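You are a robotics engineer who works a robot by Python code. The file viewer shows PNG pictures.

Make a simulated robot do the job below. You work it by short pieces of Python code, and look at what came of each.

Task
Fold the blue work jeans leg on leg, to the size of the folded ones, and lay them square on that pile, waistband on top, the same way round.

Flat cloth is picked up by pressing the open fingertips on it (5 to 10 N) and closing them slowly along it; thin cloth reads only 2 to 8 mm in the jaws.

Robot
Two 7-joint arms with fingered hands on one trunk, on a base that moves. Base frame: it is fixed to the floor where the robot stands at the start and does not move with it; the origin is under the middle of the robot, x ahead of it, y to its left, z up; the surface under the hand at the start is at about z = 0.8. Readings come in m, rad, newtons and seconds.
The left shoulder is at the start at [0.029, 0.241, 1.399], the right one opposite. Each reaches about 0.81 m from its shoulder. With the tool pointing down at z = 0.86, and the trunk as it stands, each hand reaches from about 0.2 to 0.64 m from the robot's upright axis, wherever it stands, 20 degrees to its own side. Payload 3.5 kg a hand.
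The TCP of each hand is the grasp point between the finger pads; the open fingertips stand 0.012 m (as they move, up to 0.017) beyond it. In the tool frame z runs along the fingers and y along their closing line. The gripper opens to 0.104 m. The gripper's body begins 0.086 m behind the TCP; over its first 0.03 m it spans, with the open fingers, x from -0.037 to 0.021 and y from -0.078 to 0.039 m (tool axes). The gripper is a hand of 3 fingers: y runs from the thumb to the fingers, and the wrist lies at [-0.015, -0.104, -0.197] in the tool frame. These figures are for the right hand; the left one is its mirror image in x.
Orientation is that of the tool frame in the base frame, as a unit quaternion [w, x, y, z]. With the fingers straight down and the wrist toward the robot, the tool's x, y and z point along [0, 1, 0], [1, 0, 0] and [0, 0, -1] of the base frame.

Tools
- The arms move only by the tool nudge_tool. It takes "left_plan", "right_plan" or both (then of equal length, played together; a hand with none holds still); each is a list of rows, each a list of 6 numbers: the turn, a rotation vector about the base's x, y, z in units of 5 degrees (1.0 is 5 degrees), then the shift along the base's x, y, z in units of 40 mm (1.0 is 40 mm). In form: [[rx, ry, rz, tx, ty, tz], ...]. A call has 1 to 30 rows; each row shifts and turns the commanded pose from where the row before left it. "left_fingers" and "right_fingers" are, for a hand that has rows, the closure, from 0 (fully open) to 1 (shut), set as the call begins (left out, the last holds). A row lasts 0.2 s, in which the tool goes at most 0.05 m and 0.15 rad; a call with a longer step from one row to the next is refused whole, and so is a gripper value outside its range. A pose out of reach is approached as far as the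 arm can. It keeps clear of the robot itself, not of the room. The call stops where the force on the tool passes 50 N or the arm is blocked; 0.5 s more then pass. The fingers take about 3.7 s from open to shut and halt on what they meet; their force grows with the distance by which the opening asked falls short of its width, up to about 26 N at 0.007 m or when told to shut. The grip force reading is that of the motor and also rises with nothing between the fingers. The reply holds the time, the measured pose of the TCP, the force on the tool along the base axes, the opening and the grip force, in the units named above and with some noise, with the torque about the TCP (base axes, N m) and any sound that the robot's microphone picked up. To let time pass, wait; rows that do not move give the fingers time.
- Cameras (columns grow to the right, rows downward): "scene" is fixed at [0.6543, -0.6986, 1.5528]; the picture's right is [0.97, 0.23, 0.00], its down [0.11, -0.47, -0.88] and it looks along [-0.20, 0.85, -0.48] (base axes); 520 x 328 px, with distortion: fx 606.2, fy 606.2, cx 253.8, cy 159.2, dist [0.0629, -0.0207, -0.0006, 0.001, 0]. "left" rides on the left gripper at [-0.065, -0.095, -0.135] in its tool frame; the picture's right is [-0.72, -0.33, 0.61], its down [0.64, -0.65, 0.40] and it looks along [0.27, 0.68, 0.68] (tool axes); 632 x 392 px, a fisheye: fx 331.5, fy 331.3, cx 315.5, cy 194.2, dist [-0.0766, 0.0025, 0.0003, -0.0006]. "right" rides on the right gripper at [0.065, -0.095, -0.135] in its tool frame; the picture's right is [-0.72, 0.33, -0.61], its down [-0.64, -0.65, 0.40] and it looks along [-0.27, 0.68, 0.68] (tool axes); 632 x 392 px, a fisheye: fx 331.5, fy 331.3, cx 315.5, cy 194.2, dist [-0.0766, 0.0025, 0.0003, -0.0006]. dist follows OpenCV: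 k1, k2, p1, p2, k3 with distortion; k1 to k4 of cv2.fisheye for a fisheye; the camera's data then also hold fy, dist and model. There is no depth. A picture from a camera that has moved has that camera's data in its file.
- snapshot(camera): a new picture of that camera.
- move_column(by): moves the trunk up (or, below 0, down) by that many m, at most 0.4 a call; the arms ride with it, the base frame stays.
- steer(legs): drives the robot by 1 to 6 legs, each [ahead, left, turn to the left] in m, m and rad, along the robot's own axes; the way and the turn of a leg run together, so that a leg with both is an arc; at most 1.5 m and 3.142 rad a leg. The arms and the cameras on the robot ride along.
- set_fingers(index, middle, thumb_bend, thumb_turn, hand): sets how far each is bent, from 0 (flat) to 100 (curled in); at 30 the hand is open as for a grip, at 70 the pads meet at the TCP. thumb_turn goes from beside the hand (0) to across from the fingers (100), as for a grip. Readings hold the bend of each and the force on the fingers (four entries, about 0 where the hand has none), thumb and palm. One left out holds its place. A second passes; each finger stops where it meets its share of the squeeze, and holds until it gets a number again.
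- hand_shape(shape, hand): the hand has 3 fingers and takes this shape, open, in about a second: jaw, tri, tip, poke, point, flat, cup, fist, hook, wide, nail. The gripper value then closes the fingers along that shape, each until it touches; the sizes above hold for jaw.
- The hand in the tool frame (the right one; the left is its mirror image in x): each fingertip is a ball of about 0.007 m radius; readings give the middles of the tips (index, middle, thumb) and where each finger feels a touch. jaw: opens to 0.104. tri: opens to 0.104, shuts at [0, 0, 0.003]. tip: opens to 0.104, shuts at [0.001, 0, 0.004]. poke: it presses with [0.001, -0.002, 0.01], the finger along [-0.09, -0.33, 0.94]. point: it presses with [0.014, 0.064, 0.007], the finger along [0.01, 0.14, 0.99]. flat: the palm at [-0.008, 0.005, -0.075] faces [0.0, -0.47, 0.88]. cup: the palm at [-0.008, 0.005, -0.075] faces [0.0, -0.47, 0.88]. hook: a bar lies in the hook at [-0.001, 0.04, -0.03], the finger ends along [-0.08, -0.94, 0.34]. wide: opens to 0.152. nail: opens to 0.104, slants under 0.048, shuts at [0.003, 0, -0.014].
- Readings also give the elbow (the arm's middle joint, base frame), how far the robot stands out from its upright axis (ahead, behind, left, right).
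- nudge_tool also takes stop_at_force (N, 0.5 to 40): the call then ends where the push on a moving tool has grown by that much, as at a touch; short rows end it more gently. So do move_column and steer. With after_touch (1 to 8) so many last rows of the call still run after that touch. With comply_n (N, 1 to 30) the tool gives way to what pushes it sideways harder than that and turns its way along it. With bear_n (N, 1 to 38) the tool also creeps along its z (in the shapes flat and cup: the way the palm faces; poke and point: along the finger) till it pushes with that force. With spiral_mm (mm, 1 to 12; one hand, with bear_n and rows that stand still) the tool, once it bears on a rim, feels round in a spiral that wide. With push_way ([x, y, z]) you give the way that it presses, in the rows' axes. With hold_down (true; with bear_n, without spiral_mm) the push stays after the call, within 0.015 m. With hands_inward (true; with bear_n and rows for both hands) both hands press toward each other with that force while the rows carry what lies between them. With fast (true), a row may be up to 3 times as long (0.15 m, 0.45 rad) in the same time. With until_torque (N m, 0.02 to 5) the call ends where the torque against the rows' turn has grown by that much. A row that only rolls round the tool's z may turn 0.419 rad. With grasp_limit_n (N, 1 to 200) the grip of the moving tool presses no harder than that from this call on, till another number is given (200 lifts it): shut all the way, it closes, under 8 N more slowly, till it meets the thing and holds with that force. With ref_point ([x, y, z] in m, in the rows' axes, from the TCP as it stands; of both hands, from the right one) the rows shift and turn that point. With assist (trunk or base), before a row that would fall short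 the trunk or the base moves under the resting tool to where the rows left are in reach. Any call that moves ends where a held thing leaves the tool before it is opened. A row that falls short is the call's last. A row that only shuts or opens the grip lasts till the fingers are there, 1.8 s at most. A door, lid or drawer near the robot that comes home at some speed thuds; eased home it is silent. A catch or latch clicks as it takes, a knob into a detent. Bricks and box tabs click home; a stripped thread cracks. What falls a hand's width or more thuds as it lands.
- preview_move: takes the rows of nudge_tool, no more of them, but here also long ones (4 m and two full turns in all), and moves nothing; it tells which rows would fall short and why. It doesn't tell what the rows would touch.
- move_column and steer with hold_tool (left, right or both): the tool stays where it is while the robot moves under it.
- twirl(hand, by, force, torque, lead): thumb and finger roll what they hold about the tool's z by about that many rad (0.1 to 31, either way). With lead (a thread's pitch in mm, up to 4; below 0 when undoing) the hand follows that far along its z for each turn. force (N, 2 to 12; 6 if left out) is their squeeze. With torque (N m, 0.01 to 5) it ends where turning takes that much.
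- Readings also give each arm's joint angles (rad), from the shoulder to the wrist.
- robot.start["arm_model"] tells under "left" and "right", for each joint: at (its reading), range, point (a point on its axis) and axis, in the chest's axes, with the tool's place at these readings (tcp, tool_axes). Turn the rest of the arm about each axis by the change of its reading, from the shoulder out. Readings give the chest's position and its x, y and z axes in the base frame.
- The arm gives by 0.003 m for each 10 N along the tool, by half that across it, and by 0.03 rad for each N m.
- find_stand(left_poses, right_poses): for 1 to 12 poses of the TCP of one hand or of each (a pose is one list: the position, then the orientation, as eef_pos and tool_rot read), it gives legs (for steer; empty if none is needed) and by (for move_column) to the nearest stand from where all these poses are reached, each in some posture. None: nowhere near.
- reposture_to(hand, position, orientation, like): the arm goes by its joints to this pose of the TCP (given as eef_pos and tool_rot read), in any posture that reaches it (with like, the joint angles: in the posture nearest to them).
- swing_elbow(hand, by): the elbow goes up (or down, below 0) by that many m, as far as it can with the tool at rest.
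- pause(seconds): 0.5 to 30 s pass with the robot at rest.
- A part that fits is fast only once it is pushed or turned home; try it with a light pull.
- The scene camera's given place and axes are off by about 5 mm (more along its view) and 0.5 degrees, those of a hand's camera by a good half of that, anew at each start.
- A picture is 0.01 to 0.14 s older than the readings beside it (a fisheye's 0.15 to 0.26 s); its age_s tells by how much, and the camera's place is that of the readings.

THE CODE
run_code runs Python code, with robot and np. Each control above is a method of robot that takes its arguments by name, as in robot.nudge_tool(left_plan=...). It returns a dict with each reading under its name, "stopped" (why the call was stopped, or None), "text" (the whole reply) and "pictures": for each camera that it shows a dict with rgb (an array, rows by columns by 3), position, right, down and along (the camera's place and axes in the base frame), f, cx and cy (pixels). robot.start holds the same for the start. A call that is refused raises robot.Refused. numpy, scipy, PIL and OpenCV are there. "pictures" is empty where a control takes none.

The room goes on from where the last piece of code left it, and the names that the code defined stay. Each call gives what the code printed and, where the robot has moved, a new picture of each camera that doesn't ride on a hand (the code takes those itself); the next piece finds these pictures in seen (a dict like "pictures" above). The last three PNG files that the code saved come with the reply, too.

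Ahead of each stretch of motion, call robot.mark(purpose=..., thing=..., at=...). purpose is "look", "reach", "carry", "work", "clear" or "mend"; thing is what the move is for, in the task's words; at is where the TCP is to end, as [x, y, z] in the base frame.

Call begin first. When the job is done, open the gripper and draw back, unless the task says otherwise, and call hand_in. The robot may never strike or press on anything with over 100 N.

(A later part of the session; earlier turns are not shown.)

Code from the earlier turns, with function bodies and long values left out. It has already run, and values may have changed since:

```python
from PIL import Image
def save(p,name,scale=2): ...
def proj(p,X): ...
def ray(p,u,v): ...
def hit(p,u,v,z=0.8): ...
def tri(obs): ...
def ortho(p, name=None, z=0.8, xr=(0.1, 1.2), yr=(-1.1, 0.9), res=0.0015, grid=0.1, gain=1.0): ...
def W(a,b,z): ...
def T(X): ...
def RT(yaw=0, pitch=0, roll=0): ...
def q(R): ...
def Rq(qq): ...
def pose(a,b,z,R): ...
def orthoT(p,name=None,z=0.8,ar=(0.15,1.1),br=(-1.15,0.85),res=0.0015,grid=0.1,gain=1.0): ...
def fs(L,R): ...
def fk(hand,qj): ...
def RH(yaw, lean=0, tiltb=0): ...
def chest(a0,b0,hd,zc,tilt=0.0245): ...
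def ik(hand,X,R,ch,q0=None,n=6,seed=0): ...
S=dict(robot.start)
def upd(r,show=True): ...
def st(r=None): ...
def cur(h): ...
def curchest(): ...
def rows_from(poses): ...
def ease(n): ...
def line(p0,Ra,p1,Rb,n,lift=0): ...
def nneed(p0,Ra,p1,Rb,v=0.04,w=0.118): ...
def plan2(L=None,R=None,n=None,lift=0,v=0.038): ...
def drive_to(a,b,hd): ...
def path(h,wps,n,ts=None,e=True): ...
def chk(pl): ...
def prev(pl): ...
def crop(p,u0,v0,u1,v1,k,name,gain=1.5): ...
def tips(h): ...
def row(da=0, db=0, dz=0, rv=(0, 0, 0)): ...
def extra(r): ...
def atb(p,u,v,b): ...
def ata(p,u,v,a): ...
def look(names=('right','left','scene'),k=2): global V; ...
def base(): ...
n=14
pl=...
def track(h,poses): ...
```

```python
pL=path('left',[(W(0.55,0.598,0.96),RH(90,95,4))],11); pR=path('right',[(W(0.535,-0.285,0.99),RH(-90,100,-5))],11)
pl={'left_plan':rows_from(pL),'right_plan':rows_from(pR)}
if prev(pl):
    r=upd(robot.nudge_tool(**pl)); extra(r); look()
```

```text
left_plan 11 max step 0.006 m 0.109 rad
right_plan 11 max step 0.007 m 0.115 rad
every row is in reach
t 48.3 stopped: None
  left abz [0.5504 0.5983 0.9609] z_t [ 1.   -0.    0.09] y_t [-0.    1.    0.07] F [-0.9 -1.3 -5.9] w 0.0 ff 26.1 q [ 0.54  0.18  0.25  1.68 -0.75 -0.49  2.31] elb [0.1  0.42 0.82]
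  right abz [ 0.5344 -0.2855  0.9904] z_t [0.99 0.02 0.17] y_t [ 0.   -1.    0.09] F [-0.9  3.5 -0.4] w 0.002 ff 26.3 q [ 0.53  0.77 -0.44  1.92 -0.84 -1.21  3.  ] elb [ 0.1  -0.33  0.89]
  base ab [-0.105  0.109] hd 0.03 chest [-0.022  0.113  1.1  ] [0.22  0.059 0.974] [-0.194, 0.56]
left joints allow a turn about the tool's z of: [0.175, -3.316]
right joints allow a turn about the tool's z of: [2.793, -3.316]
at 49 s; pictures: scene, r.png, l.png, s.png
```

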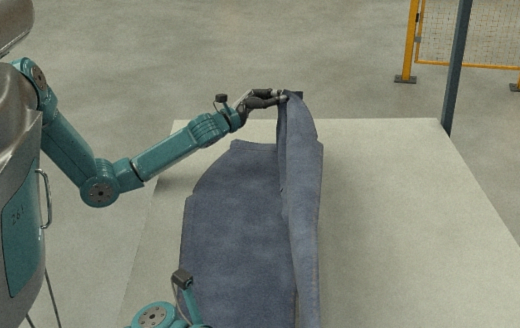

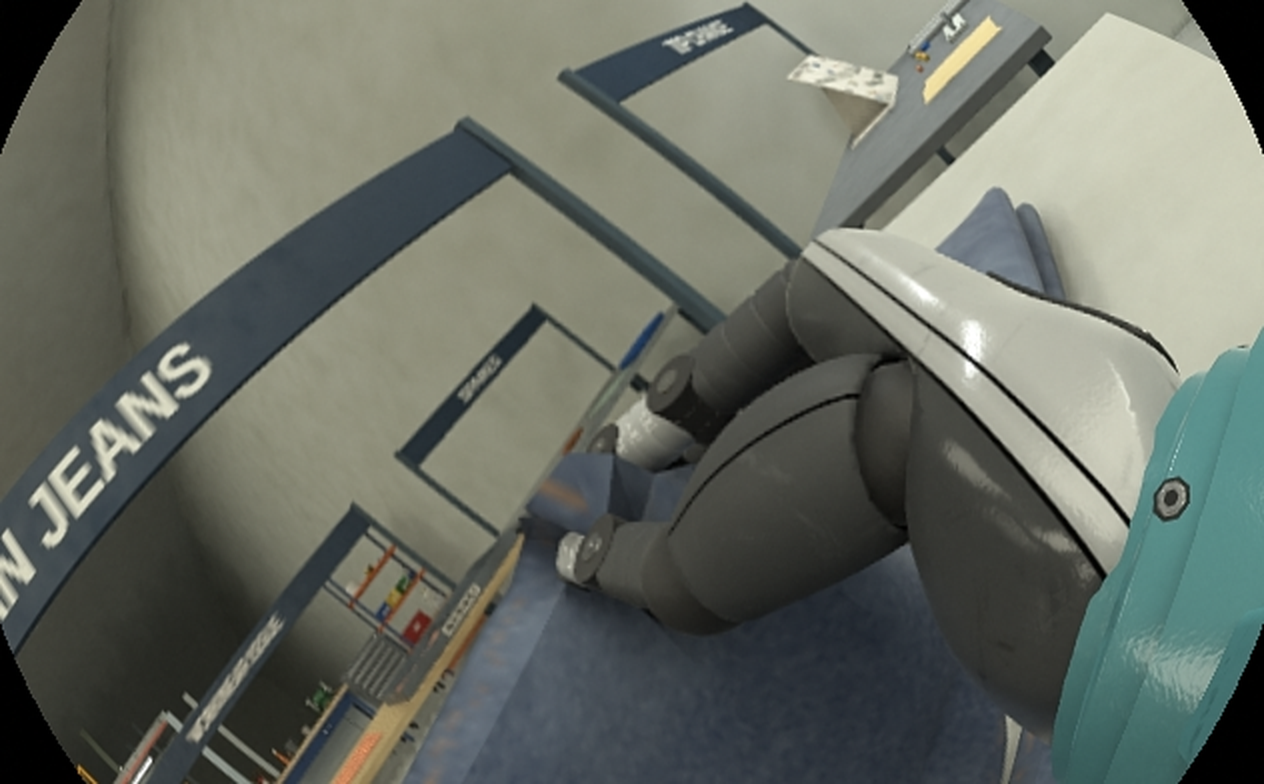

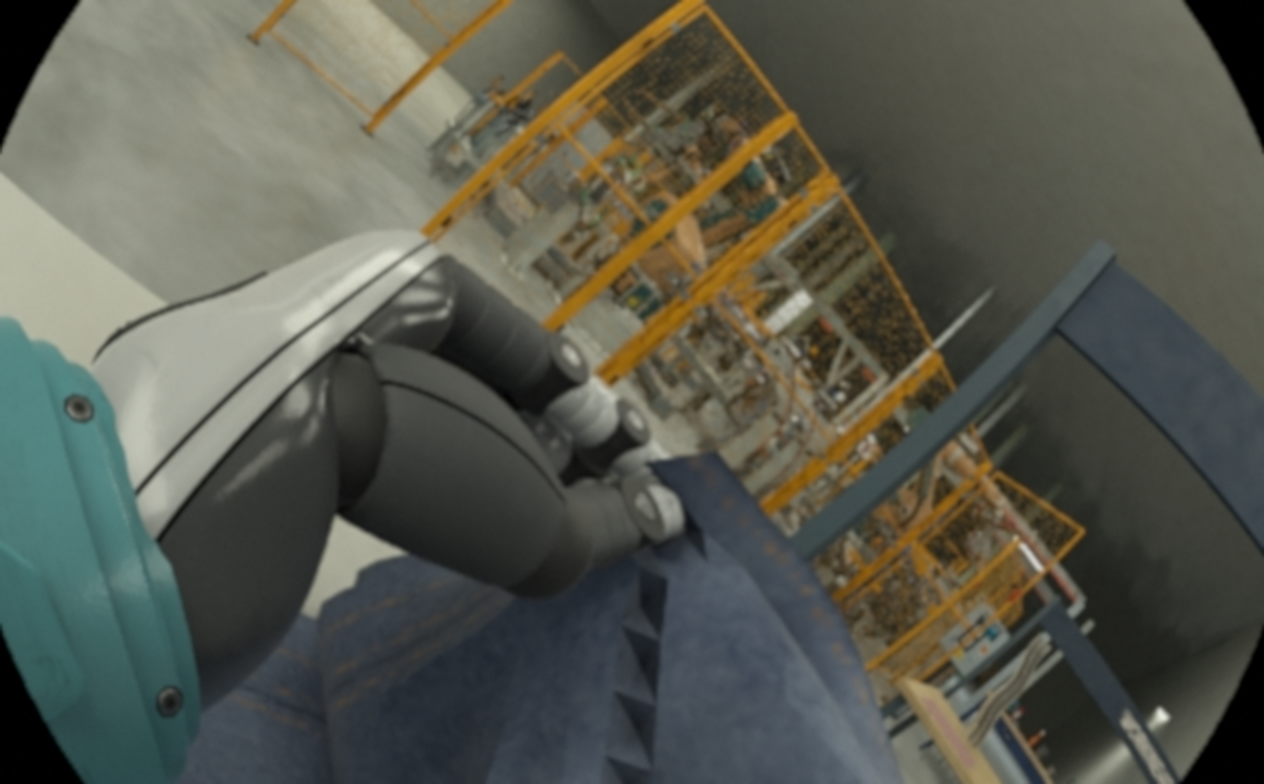

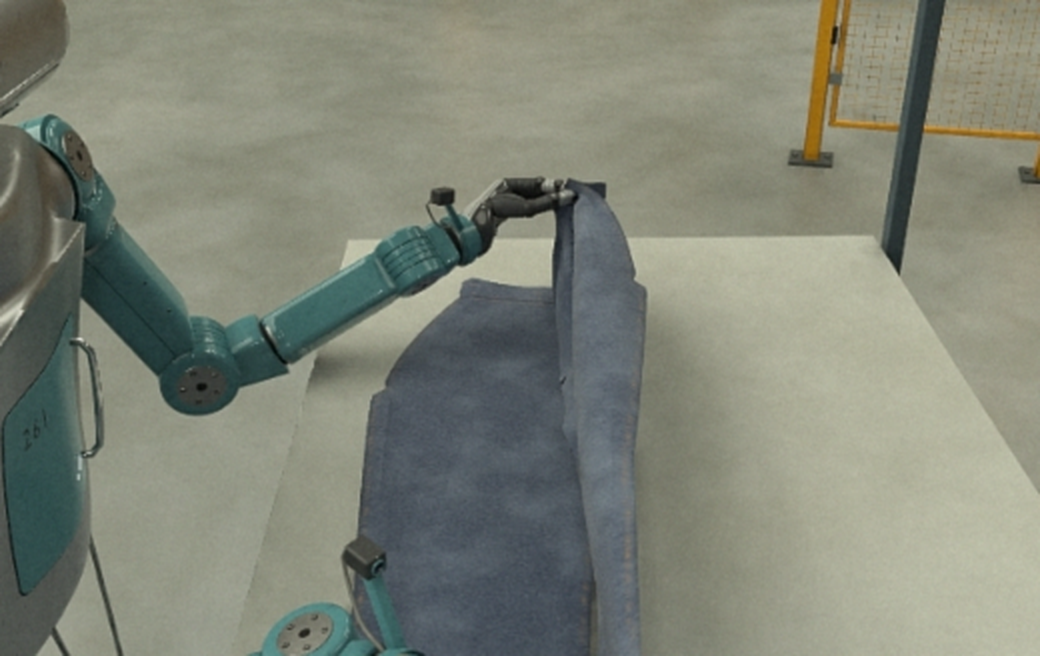

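```python
pL=path('left',[(W(0.485,0.600,0.915),RH(90,90,4))],8); pR=path('right',[(W(0.455,-0.287,0.92),RH(-90,92,-5))],8)
pl={'left_plan':rows_from(pL),'right_plan':rows_from(pR)}
print(track('left',pL)[-1]);print(track('right',pR)[-1])
if prev(pl):
    r=upd(robot.nudge_tool(**pl)); extra(r); look()
```

```text
(np.float64(0.0), array([ 0.28,  0.22,  0.28,  1.89, -0.65, -0.54,  2.28]), array([0.03, 0.43, 0.8 ]), array([0.29, 0.5 , 0.89]))
(np.float64(0.0), array([ 0.14,  0.77, -0.29,  2.13, -0.91, -1.24,  2.97]), array([ 0.02, -0.33,  0.87]), array([ 0.26, -0.18,  0.89]))
left_plan 8 max step 0.012 m 0.014 rad
right_plan 8 max step 0.016 m 0.021 rad
every row is in reach
t 51.2 stopped: None
  left abz [0.4855 0.5995 0.9151] z_t [ 1. -0. -0.] y_t [0.   1.   0.07] F [-1.1 -2.1 -5.7] w 0.0 ff 25.8 q [ 0.28  0.24  0.26  1.88 -0.66 -0.56  2.32] elb [0.03 0.44 0.81]
  right abz [ 0.4557 -0.2867  0.92  ] z_t [1.   0.   0.04] y_t [-0.   -1.    0.09] F [-0.4  4.   0.3] w 0.002 ff 26.3 q [ 0.08  0.45 -0.05  2.12 -0.98 -0.96  2.75] elb [-0.   -0.26  0.82]
  base ab [-0.105  0.109] hd 0.03 chest [-0.022  0.113  1.1  ] [0.22  0.059 0.974] [-0.194, 0.56]
left joints allow a turn about the tool's z of: [0.349, -2.618]
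right joints allow a turn about the tool's z of: [2.443, -3.491]
at 52 s; pictures: scene, r.png, l.png, s.png
```

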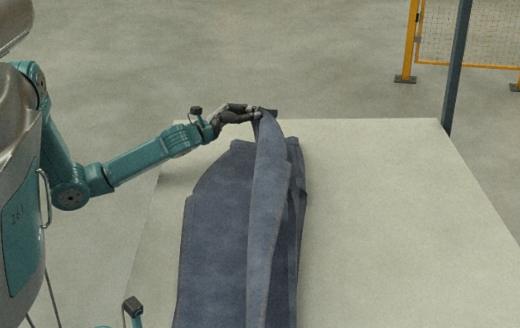

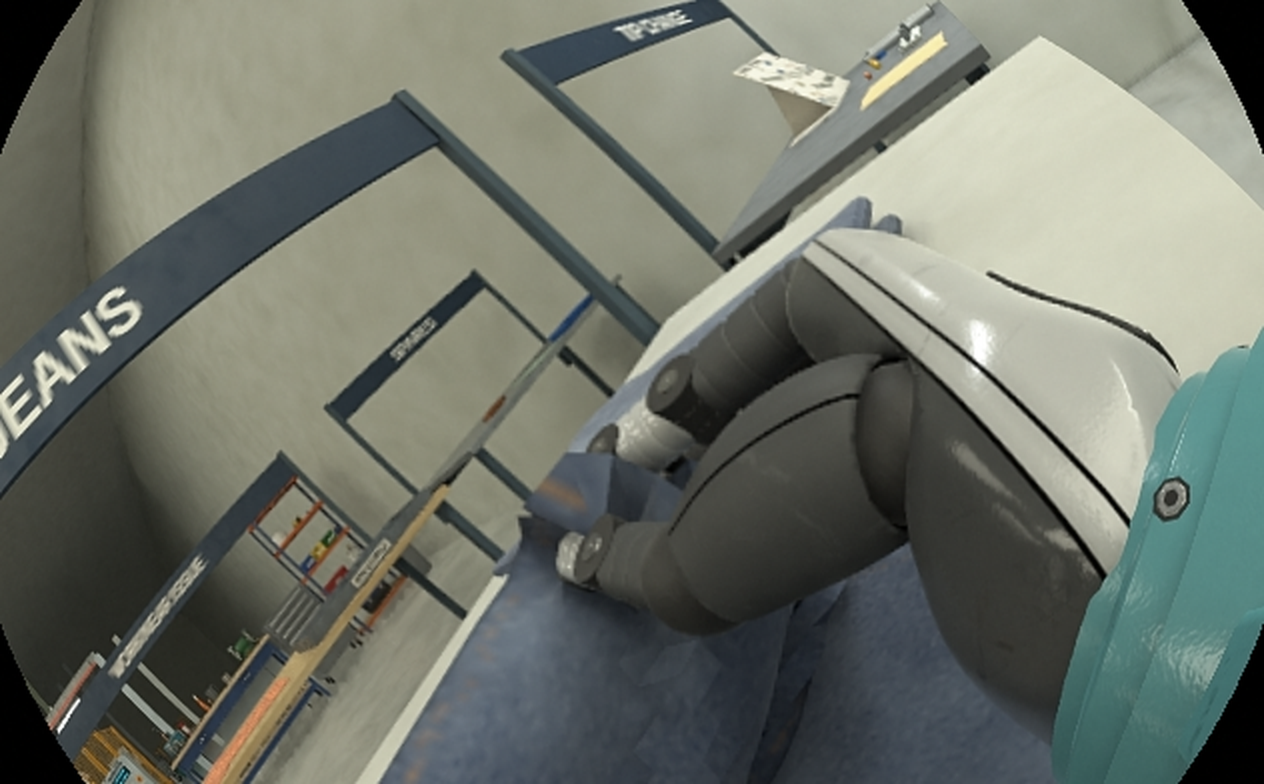

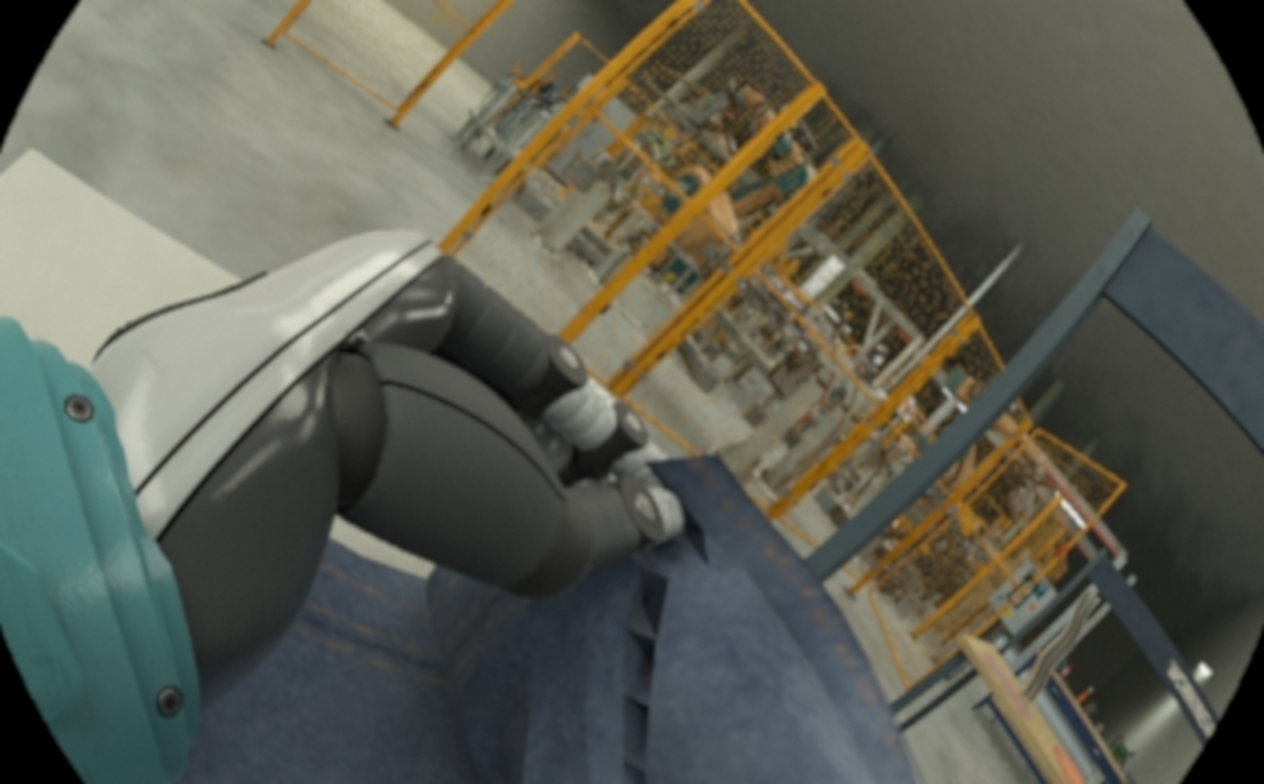

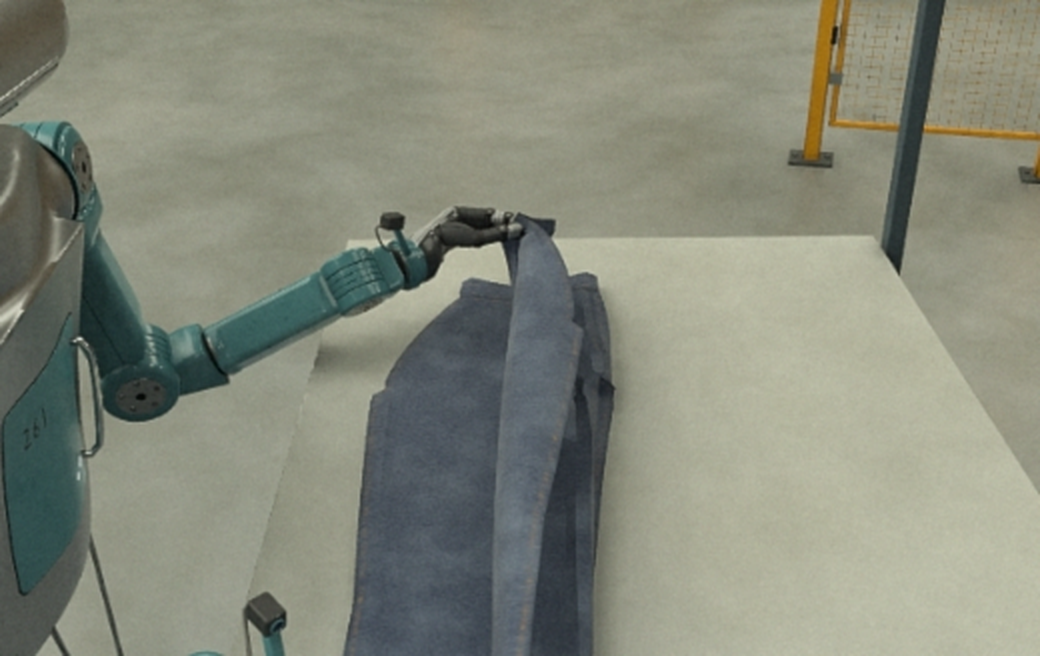

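```python
pL=path('left',[(W(0.462,0.597,0.875),RH(90,85,4)),(W(0.44,0.592,0.84),RH(90,78,4))],9); pR=path('right',[(W(0.425,-0.283,0.88),RH(-90,86,-5)),(W(0.388,-0.277,0.838),RH(-90,78,-5))],9)
pl={'left_plan':rows_from(pL),'right_plan':rows_from(pR)}
print(track('left',pL)[-1]);print(track('right',pR)[-1])
orthoT(V['scene'],'o_s0.png',z=0.81,br=(-0.1,0.8),ar=(0.2,0.75),res=0.0008,grid=0.05,gain=1.4)
if prev(pl):
    r=upd(robot.nudge_tool(**pl)); extra(r); look(names=('right',),k=4)
    orthoT(V['scene'],'o_s.png',z=0.81,br=(-0.1,0.8),ar=(0.2,0.75),res=0.0008,grid=0.05,gain=1.4)
```

```text
(np.float64(0.0), array([ 0.09,  0.24,  0.24,  1.96, -0.63, -0.65,  2.25]), array([-0.03,  0.43,  0.8 ]), array([0.24, 0.49, 0.86]))
(np.float64(0.0), array([-0.18,  0.44, -0.07,  2.23, -0.96, -1.05,  2.68]), array([-0.07, -0.26,  0.83]), array([ 0.19, -0.17,  0.85]))
left_plan 9 max step 0.012 m 0.035 rad
right_plan 9 max step 0.015 m 0.036 rad
every row is in reach
t 54.9 stopped: None
  left abz [0.4396 0.5953 0.8397] z_t [ 0.98  0.02 -0.21] y_t [-0.01  1.    0.07] F [-1.1  2.2 -3.9] w 0.0 ff 26.2 q [ 0.09  0.24  0.25  1.95 -0.62 -0.65  2.25] elb [-0.03  0.43  0.81]
  right abz [ 0.3878 -0.2783  0.8384] z_t [ 0.98 -0.03 -0.21] y_t [-0.01 -1.    0.09] F [0.1 0.1 1.3] w 0.002 ff 26.2 q [-0.18  0.42 -0.05  2.22 -0.96 -1.03  2.66] elb [-0.08 -0.25  0.83]
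  base ab [-0.105  0.109] hd 0.03 chest [-0.023  0.113  1.101] [0.219 0.059 0.974] [-0.194, 0.56]
left joints allow a turn about the tool's z of: [0.349, -2.618]
right joints allow a turn about the tool's z of: [2.269, -3.316]
at 55 s; pictures: scene, o_s0.png, r.png, o_s.png
```

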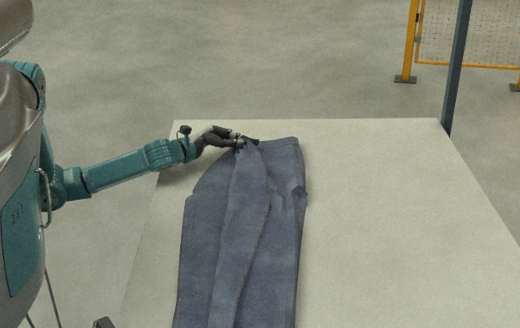

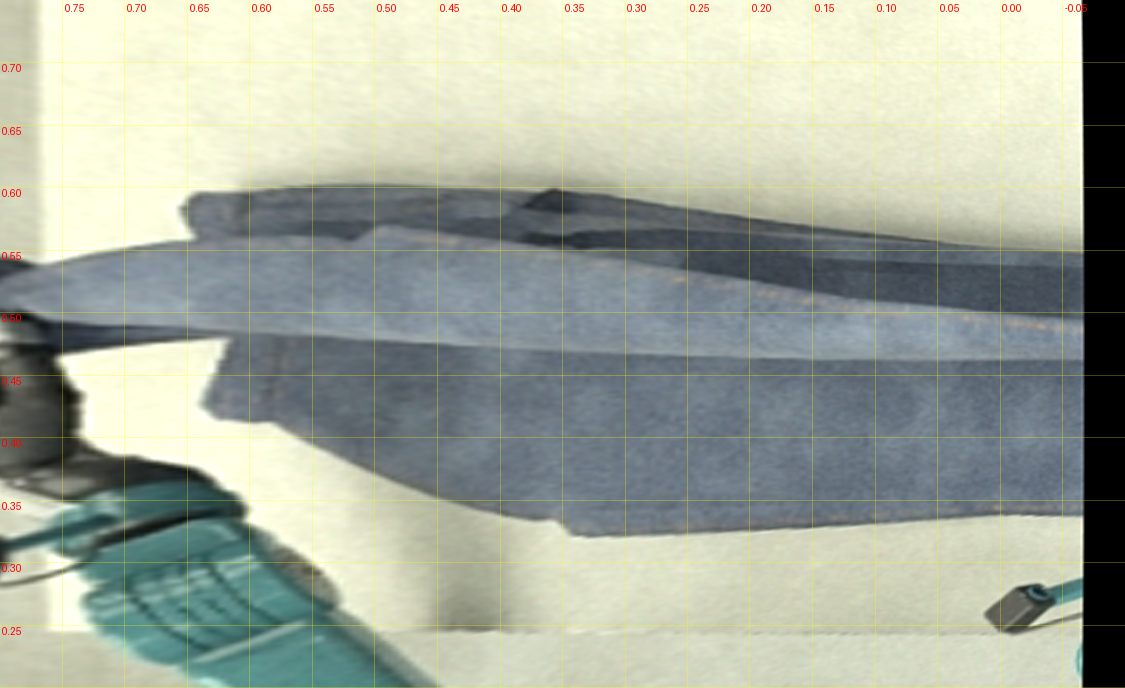

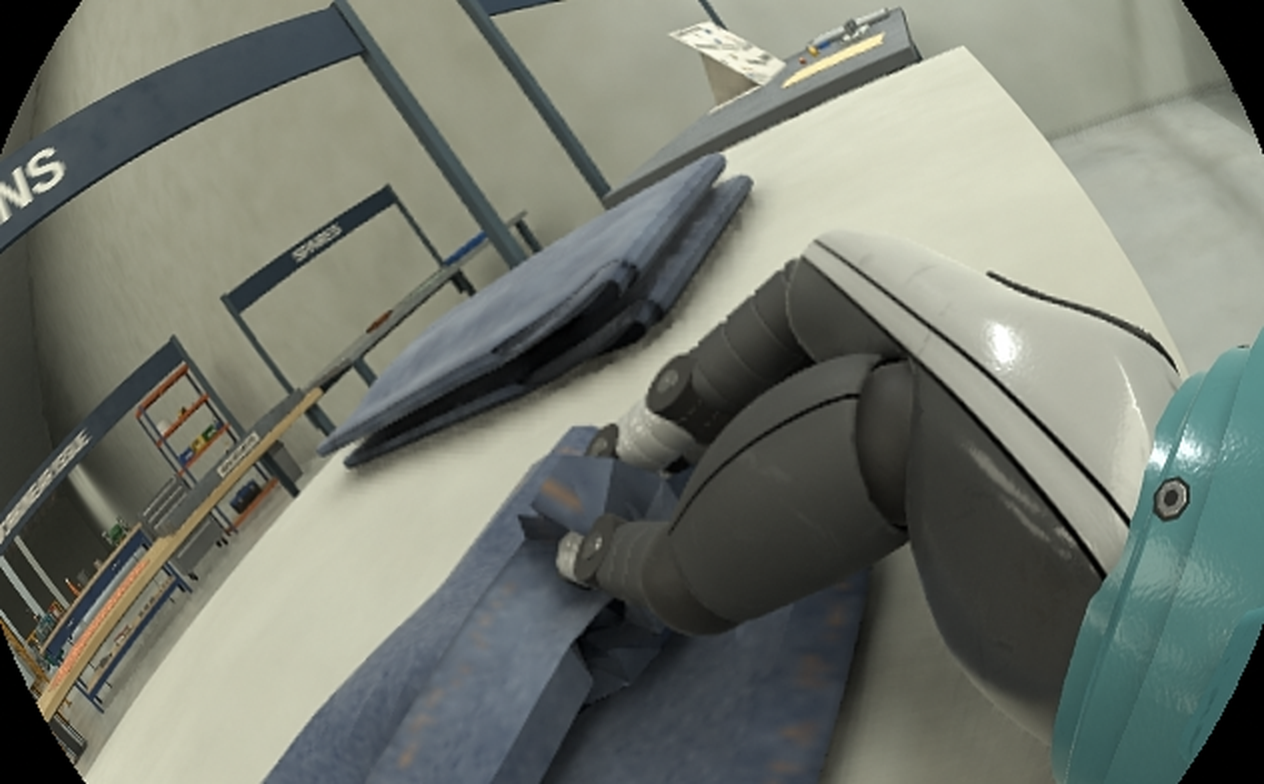

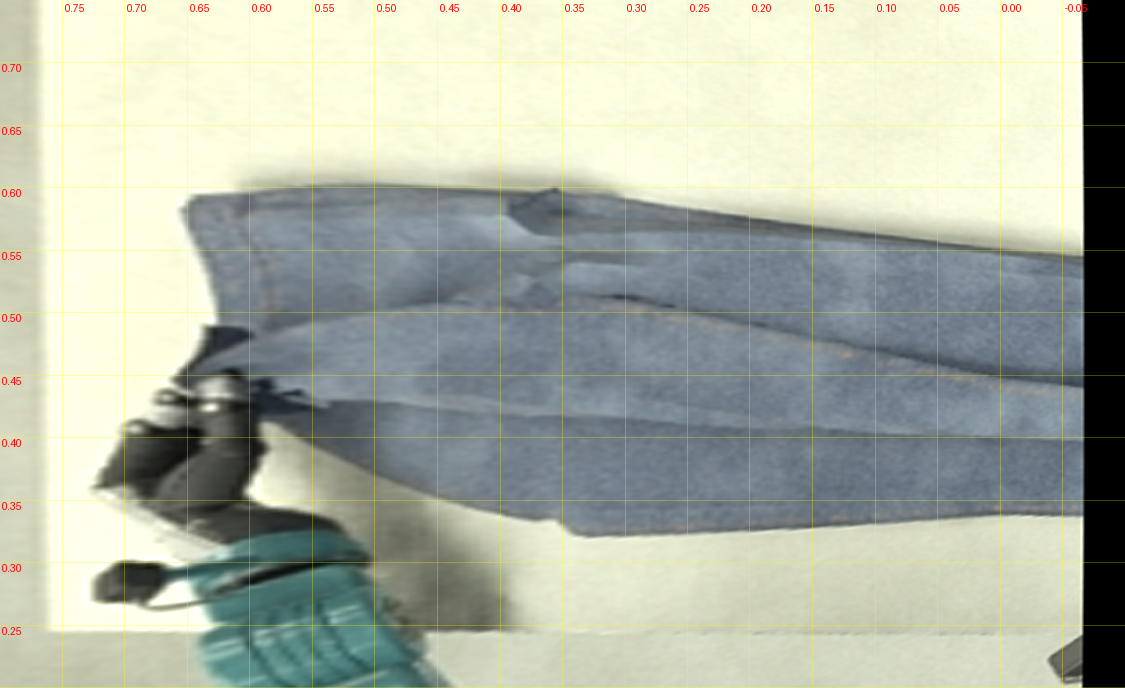

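```python
robot.mark(purpose='clear',thing='top leg of the blue work jeans',at=[float(v) for v in W(0.36,-0.27,0.90)])
hold=[row()]*7
pL=path('left',[(W(0.405,0.595,0.85),RH(90,74,4)),(W(0.385,0.57,0.905),RH(90,50,4))],8); pR=path('right',[(W(0.36,-0.278,0.848),RH(-90,74,-5)),(W(0.365,-0.27,0.905),RH(-90,52,-5))],8)
pl={'left_plan':hold+rows_from(pL),'right_plan':hold+rows_from(pR)}
if prev(pl):
    r=upd(robot.nudge_tool(**pl,left_fingers=0.5,right_fingers=0.5)); extra(r); look(names=('right','left'),k=4)
    orthoT(V['scene'],'o_s.png',z=0.81,br=(-0.1,0.8),ar=(0.2,0.75),res=0.0008,grid=0.05,gain=1.4)
```

```text
left_plan 15 max step 0.018 m 0.081 rad
right_plan 15 max step 0.017 m 0.073 rad
right hand would fall short: row 12, 13, 14, 15 (row 12: joint 4 at its end (1 is at the shoulder); short by 0.003 m and 0.017 rad; the last pose is in reach with the trunk moved by 0.05 m; with assist the robot looks for a place from which the rows are in reach)
at 55 s; pictures: scene
```

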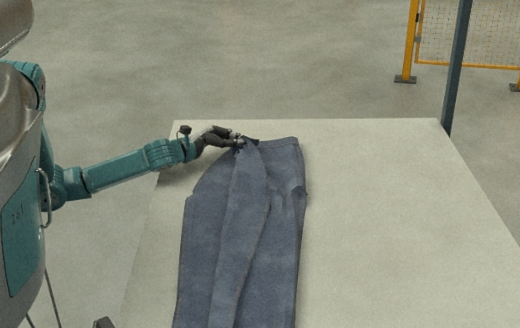

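```python
pL=path('left',[(W(0.408,0.595,0.85),RH(90,74,4)),(W(0.41,0.57,0.91),RH(90,48,4))],8); pR=path('right',[(W(0.365,-0.278,0.85),RH(-90,75,-5)),(W(0.41,-0.27,0.91),RH(-90,50,-5))],8)
pl={'left_plan':hold+rows_from(pL),'right_plan':hold+rows_from(pR)}
if prev(pl):
    r=upd(robot.nudge_tool(**pl,left_fingers=0.5,right_fingers=0.5)); extra(r); look(names=('right','left'),k=4)
    orthoT(V['scene'],'o_s.png',z=0.81,br=(-0.1,0.8),ar=(0.2,0.75),res=0.0008,grid=0.05,gain=1.4)
```

```text
left_plan 15 max step 0.020 m 0.085 rad
right_plan 15 max step 0.018 m 0.079 rad
every row is in reach
t 59.2 stopped: None
  left abz [0.4109 0.5695 0.9096] z_t [ 0.74  0.05 -0.67] y_t [-0.    1.    0.08] F [-1.7  2.4 -2.3] w 0.0519 ff 0.1 q [ 0.36  0.52  0.11  2.29 -0.21 -1.67  1.72] elb [0.05 0.51 0.84]
  right abz [ 0.4097 -0.2705  0.9094] z_t [ 0.76 -0.06 -0.65] y_t [-0.   -1.    0.08] F [-1.9 -1.   0.9] w 0.0523 ff 0.0 q [ 0.35  0.53 -0.09  2.42 -0.38 -1.84  1.88] elb [ 0.07 -0.27  0.84]
  base ab [-0.105  0.109] hd 0.03 chest [-0.022  0.113  1.1  ] [0.22  0.059 0.974] [-0.194, 0.56]
left joints allow a turn about the tool's z of: [6.283, -4.363]
right joints allow a turn about the tool's z of: [1.222, -6.283]
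at 59 s; pictures: scene, r.png, l.png, o_s.png
```

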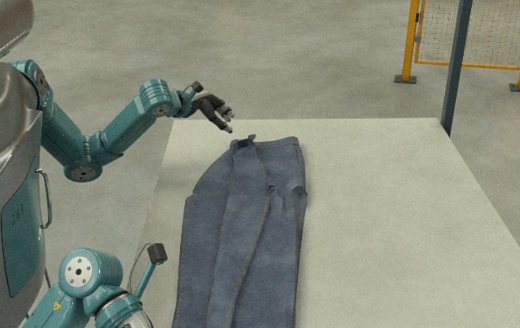

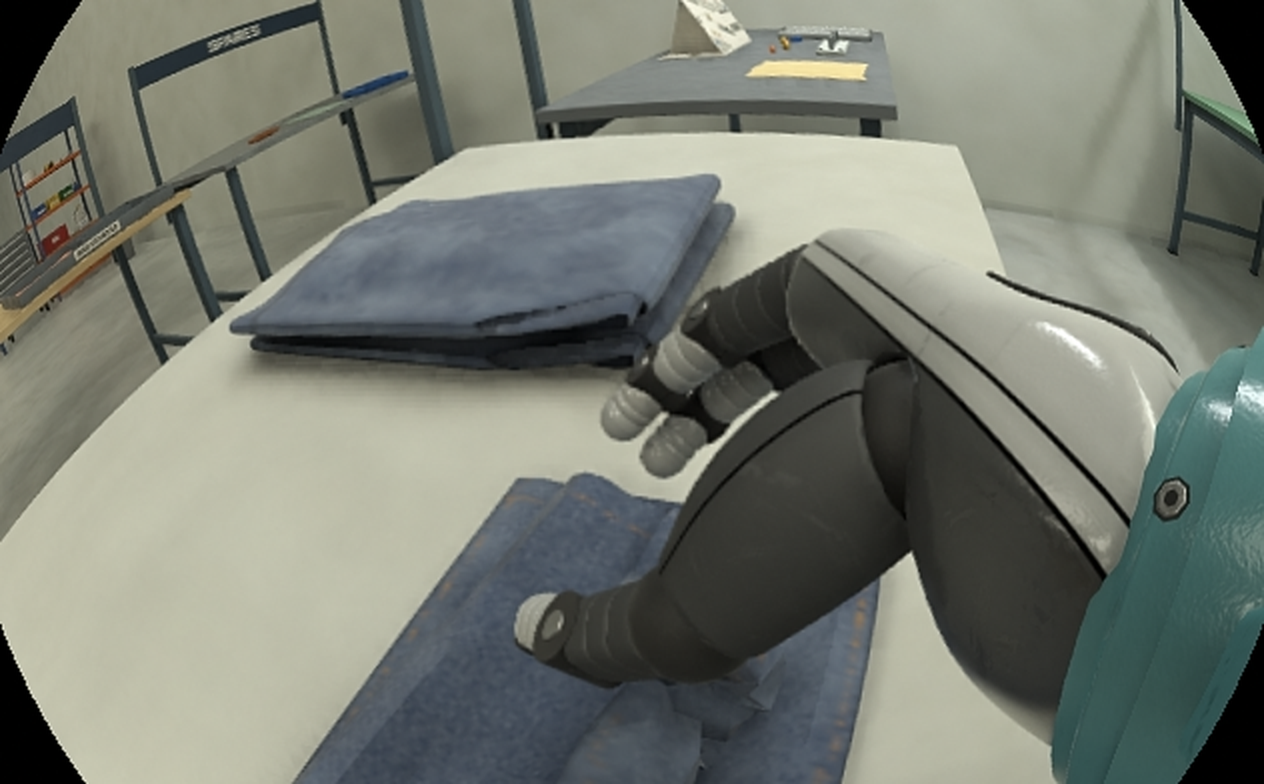

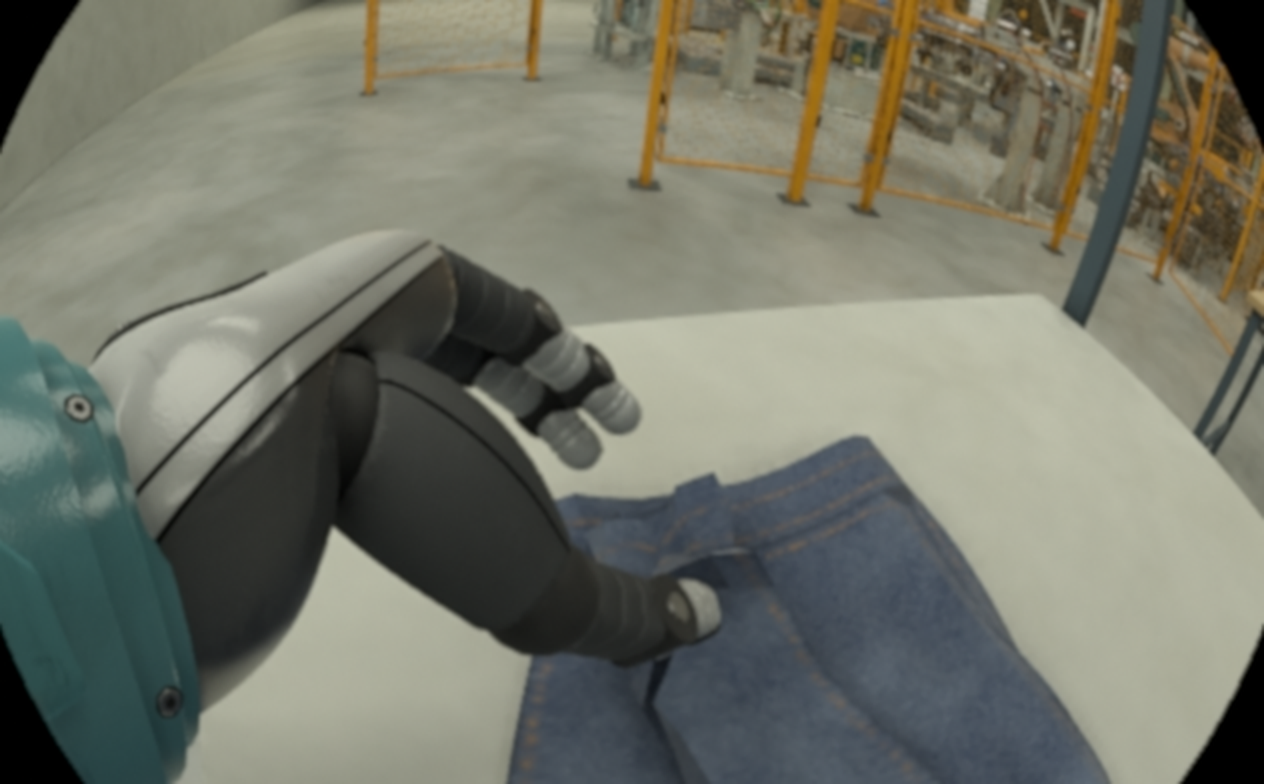

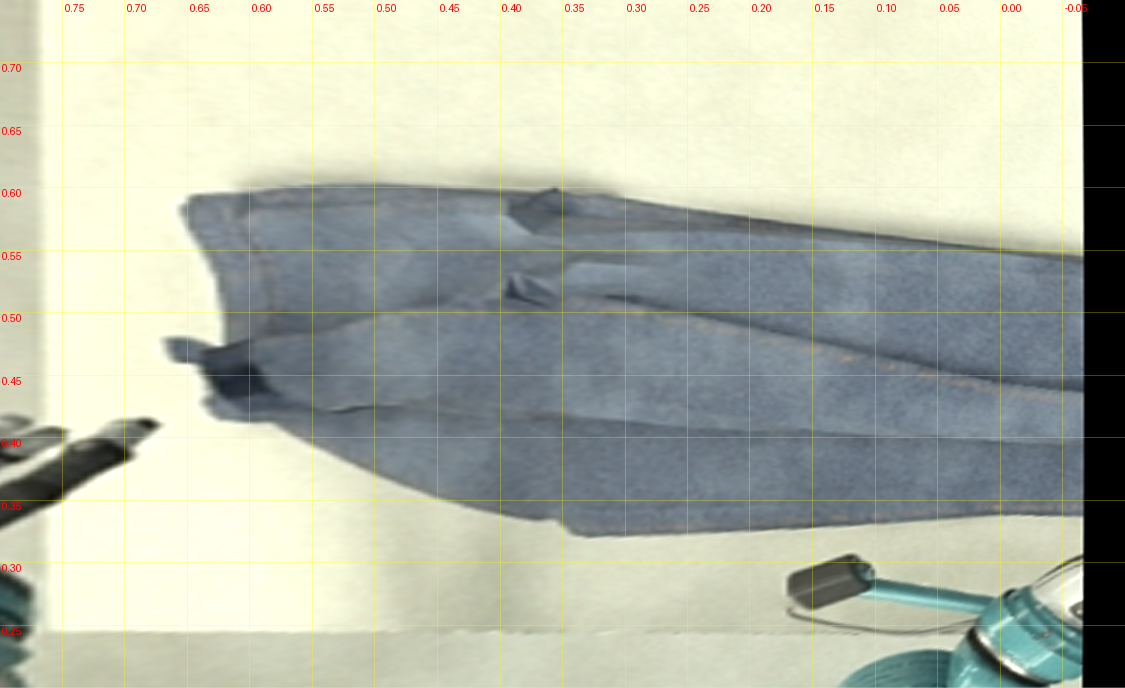

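```python
robot.mark(purpose='mend',thing='turned-back outer edge of the top leg',at=[float(v) for v in W(0.53,0.36,0.83)])
r=upd(robot.move_column(by=0.17))
a0,b0,hd=base()
r=upd(robot.steer(legs=[drive_to(0.02,0.16,0.0)]))
ch=curchest()
for lean in [0,-15,-30]:
  for a in [0.53,0.30]:
    e1,q1=ik('left',W(a,0.36,0.82),RH(90,lean),ch,q0=S['left_joint angles'],n=2); e2,q2=ik('right',W(a,0.0,0.82),RH(-90,lean),ch,q0=S['right_joint angles'],n=2)
    print(lean,a,round(e1,3),q1.round(2),round(e2,3),q2.round(2))
for pit in [0,-15,-30]:
  for a in [0.50,0.26]:
    e1,q1=ik('left',W(a,0.36,0.82),RH(0,pit),ch,q0=S['left_joint angles'],n=2); e2,q2=ik('right',W(a,0.0,0.82),RH(0,pit),ch,q0=S['right_joint angles'],n=2)
    print('yaw0',pit,a,round(e1,3),q1.round(2),round(e2,3),q2.round(2))
look(names=('right','left'),k=3)
```

```text
t 61.9 stopped: None
  left abz [0.4111 0.5702 1.0784] z_t [ 0.74  0.05 -0.67] y_t [-0.    1.    0.07] F [-1.9  2.3 -2.2] w 0.0519 ff 0.0 q [ 0.47 -0.04  0.36  2.09 -0.5  -1.38  1.2 ] elb [0.08 0.36 1.  ]
  right abz [ 0.4093 -0.2705  1.0785] z_t [ 0.76 -0.05 -0.65] y_t [ 0.   -1.    0.08] F [-1.6 -1.3  0.4] w 0.0523 ff 0.2 q [ 0.36 -0.15  0.23  2.22 -0.68 -1.4   1.29] elb [ 0.06 -0.09  0.99]
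  base ab [-0.105  0.109] hd 0.03 chest [-0.075  0.112  1.271] [0.079 0.021 0.997] [-0.364, 0.39]
t 64.3 stopped: None
  left abz [0.5499 0.6056 1.0792] z_t [ 0.75  0.03 -0.67] y_t [0.03 1.   0.07] F [-1.8  2.3 -2.1] w 0.0519 ff 0.0 q [ 0.47 -0.04  0.36  2.09 -0.49 -1.39  1.2 ] elb [0.21 0.4  1.  ]
  right abz [ 0.5228 -0.2347  1.0792] z_t [ 0.76 -0.08 -0.64] y_t [-0.03 -1.    0.08] F [-0.9 -1.1  0.7] w 0.0523 ff 0.0 q [ 0.36 -0.09  0.2   2.22 -0.66 -1.44  1.34] elb [ 0.18 -0.06  0.99]
  base ab [0.02  0.163] hd 0.005 chest [0.051 0.162 1.27 ] [0.08  0.019 0.997] [-0.365, 0.39]
0 0.53 0.0 [ 0.62 -0.23 -0.16  1.04 -0.75 -1.76  1.75] 0.0 [ 0.66 -0.29 -0.19  0.95 -0.76 -1.77  1.82]
0 0.3 0.0 [-0.23 -0.32 -0.3   2.   -1.05 -1.8   1.55] 0.0 [-0.2  -0.32 -0.4   1.93 -1.06 -1.87  1.65]
-15 0.53 0.0 [ 0.93 -0.25 -0.06  0.49 -0.69 -1.76  1.74] 0.002 [ 1.09 -0.27 -0.47  0.2  -0.23 -1.69  1.93]
-15 0.3 0.0 [-0.06 -0.37 -0.2   1.85 -1.08 -1.97  1.35] 0.012 [-0.08 -0.37 -0.3   1.81 -1.06 -1.98  1.45]
-30 0.53 0.029 [ 1.12 -0.3   0.65  0.2  -1.3  -1.69  1.64] 0.035 [ 1.13 -0.23 -0.8   0.2   0.17 -1.77  1.81]
-30 0.3 0.031 [ 0.02 -0.37 -0.11  1.71 -1.1  -1.98  1.2 ] 0.045 [-0.01 -0.37 -0.21  1.69 -1.05 -1.98  1.3 ]
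yaw0 0 0.5 0.0 [ 0.17  0.1  -0.18  1.77 -0.01 -1.2   0.21] 0.0 [ 0.21  0.12 -0.33  1.75 -0.06 -1.22  0.37]
yaw0 0 0.26 0.0 [-0.67  0.19 -0.21  2.39 -0.21 -1.    0.34] 0.0 [-0.51  0.41 -0.53  2.37 -0.41 -1.16  0.73]
yaw0 -15 0.5 0.0 [ 0.35  0.01 -0.1   1.6  -0.01 -1.48  0.1 ] 0.0 [ 0.37  0.03 -0.24  1.58  0.   -1.48  0.24]
yaw0 -15 0.26 0.0 [-0.48 -0.01 -0.11  2.37 -0.1  -1.43  0.07] 0.0 [-0.37  0.26 -0.41  2.35 -0.14 -1.5   0.48]
yaw0 -30 0.5 0.0 [ 0.54 -0.04 -0.05  1.32 -0.02 -1.66  0.05] 0.0 [ 0.56 -0.04 -0.16  1.3   0.01 -1.66  0.16]
yaw0 -30 0.26 0.0 [-0.26 -0.1  -0.05  2.26 -0.11 -1.79 -0.02] 0.0 [-0.27 -0.17 -0.14  2.23 -0.22 -1.77  0.01]
at 64 s; pictures: scene, r.png, l.png
```

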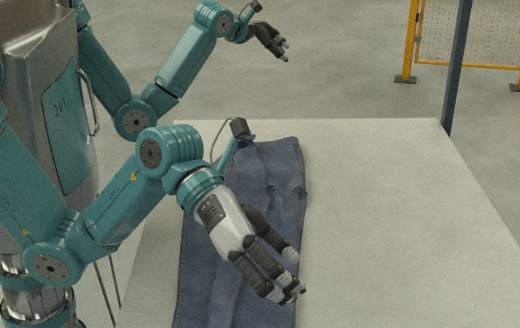

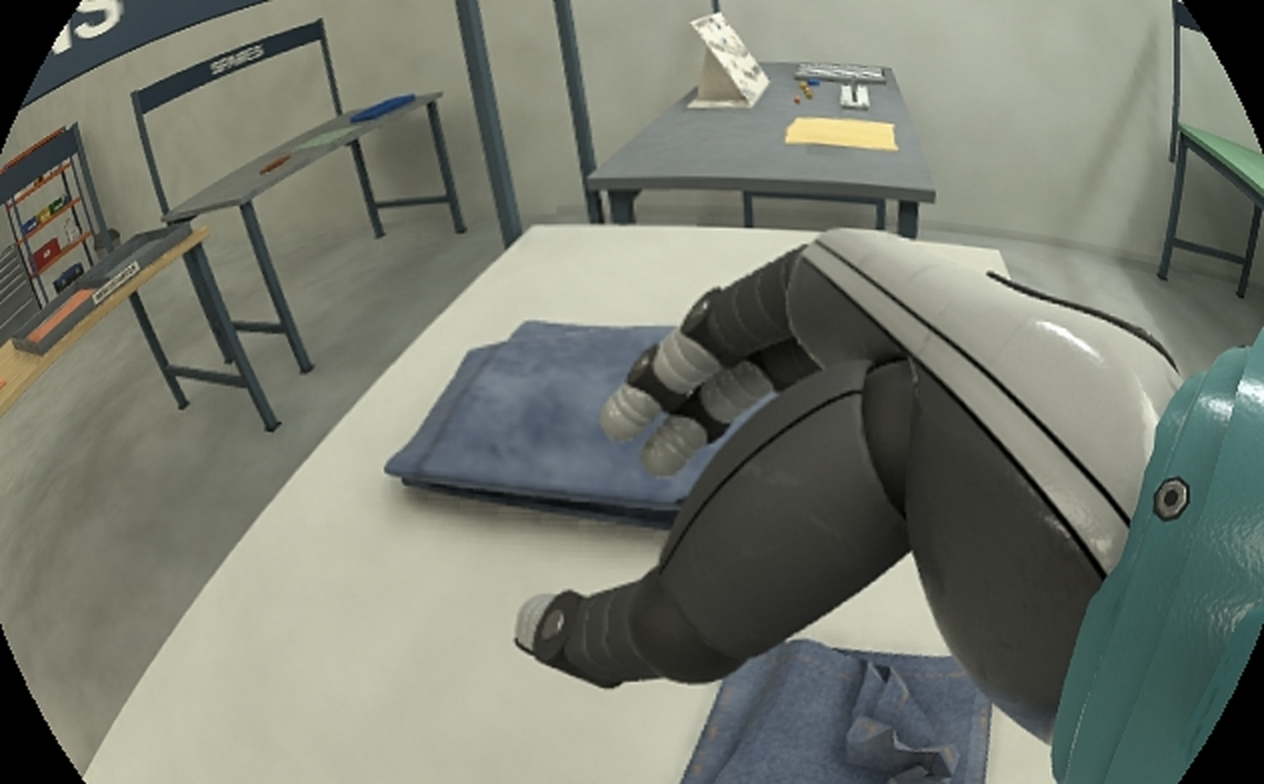

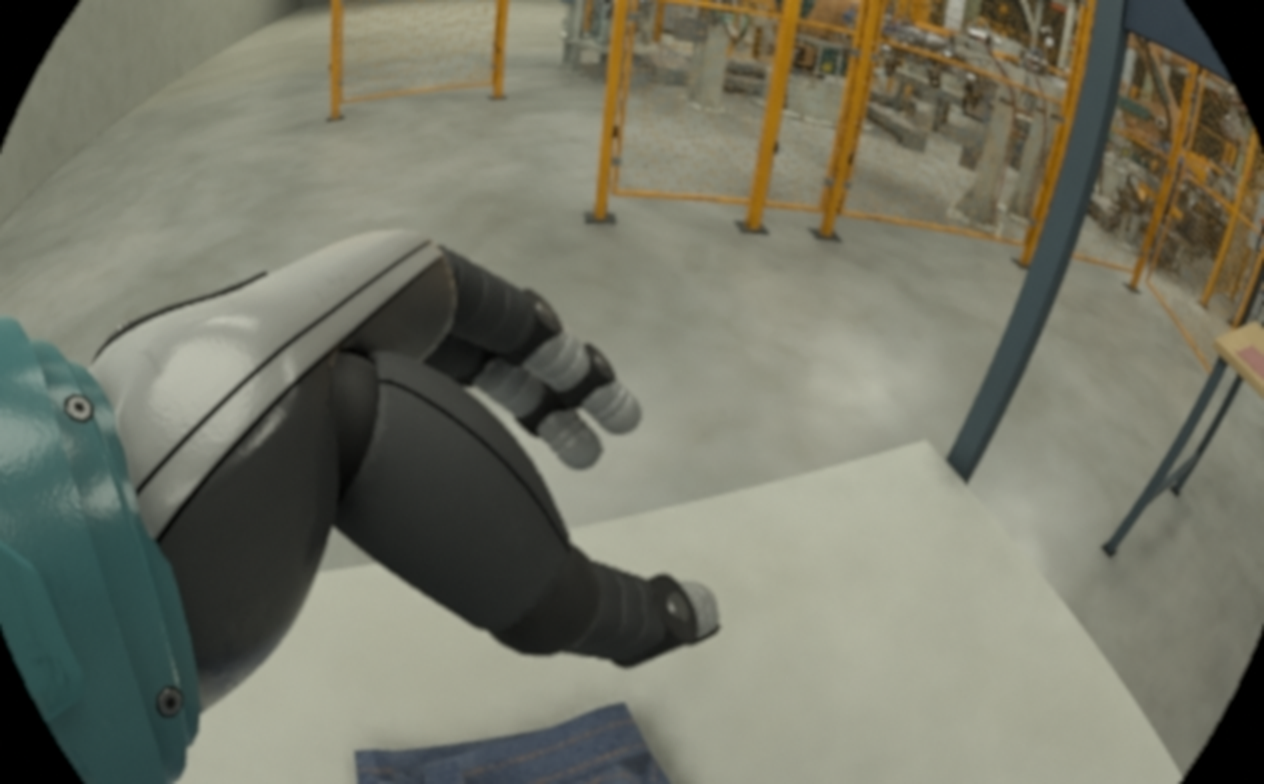

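```python
n=17
pL=path('left',[(W(0.485,0.36,0.925),RH(0,-28))],n); pR=path('right',[(W(0.43,-0.02,0.925),RH(0,-28))],n)
pl={'left_plan':rows_from(pL),'right_plan':rows_from(pR)}
if prev(pl):
    r=upd(robot.nudge_tool(**pl,left_fingers=0,right_fingers=0)); extra(r); look(names=('right','left'),k=4)
    print(tips('left').round(3),tips('right').round(3))
    I1=orthoT(V['left'],z=0.815,br=(-0.45,0.75),ar=(0.25,0.7),res=0.0009,grid=0.05,gain=1.4)
    I2=orthoT(V['right'],z=0.815,br=(-0.45,0.75),ar=(0.25,0.7),res=0.0009,grid=0.05,gain=1.4)
    Image.fromarray(np.vstack([np.array(I1),np.array(I2)])).save('o.png')
```

```text
left_plan 17 max step 0.022 m 0.142 rad
right_plan 17 max step 0.021 m 0.146 rad
every row is in reach
t 68.7 stopped: None
  left abz [0.4839 0.3597 0.9255] z_t [-0.47  0.   -0.88] y_t [ 0.88  0.   -0.47] F [ 0.7 -1.2  0.5] w 0.103 ff 0.0 q [ 0.64  0.26 -0.37  1.67  0.4  -1.95  0.41] elb [0.25 0.47 1.03]
  right abz [ 0.43   -0.02    0.9255] z_t [-0.47  0.   -0.88] y_t [ 0.88 -0.   -0.47] F [ 0.7  0.  -0.4] w 0.0963 ff 0.0 q [ 0.53  0.33 -0.43  1.91  0.46 -2.01  0.56] elb [ 0.22 -0.16  1.02]
  base ab [0.02  0.163] hd 0.005 chest [0.05  0.162 1.27 ] [0.079 0.019 0.997] [-0.365, 0.39]
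left joints allow a turn about the tool's z of: [1.745, -1.92]
right joints allow a turn about the tool's z of: [2.443, -2.443]
[[0.534 0.354 0.896]
 [0.535 0.371 0.894]
 [0.43  0.36  0.951]] [[ 0.478 -0.014  0.896]
 [ 0.481 -0.031  0.895]
 [ 0.377 -0.02   0.952]]
at 70 s; pictures: scene, r.png, l.png, o.png
```

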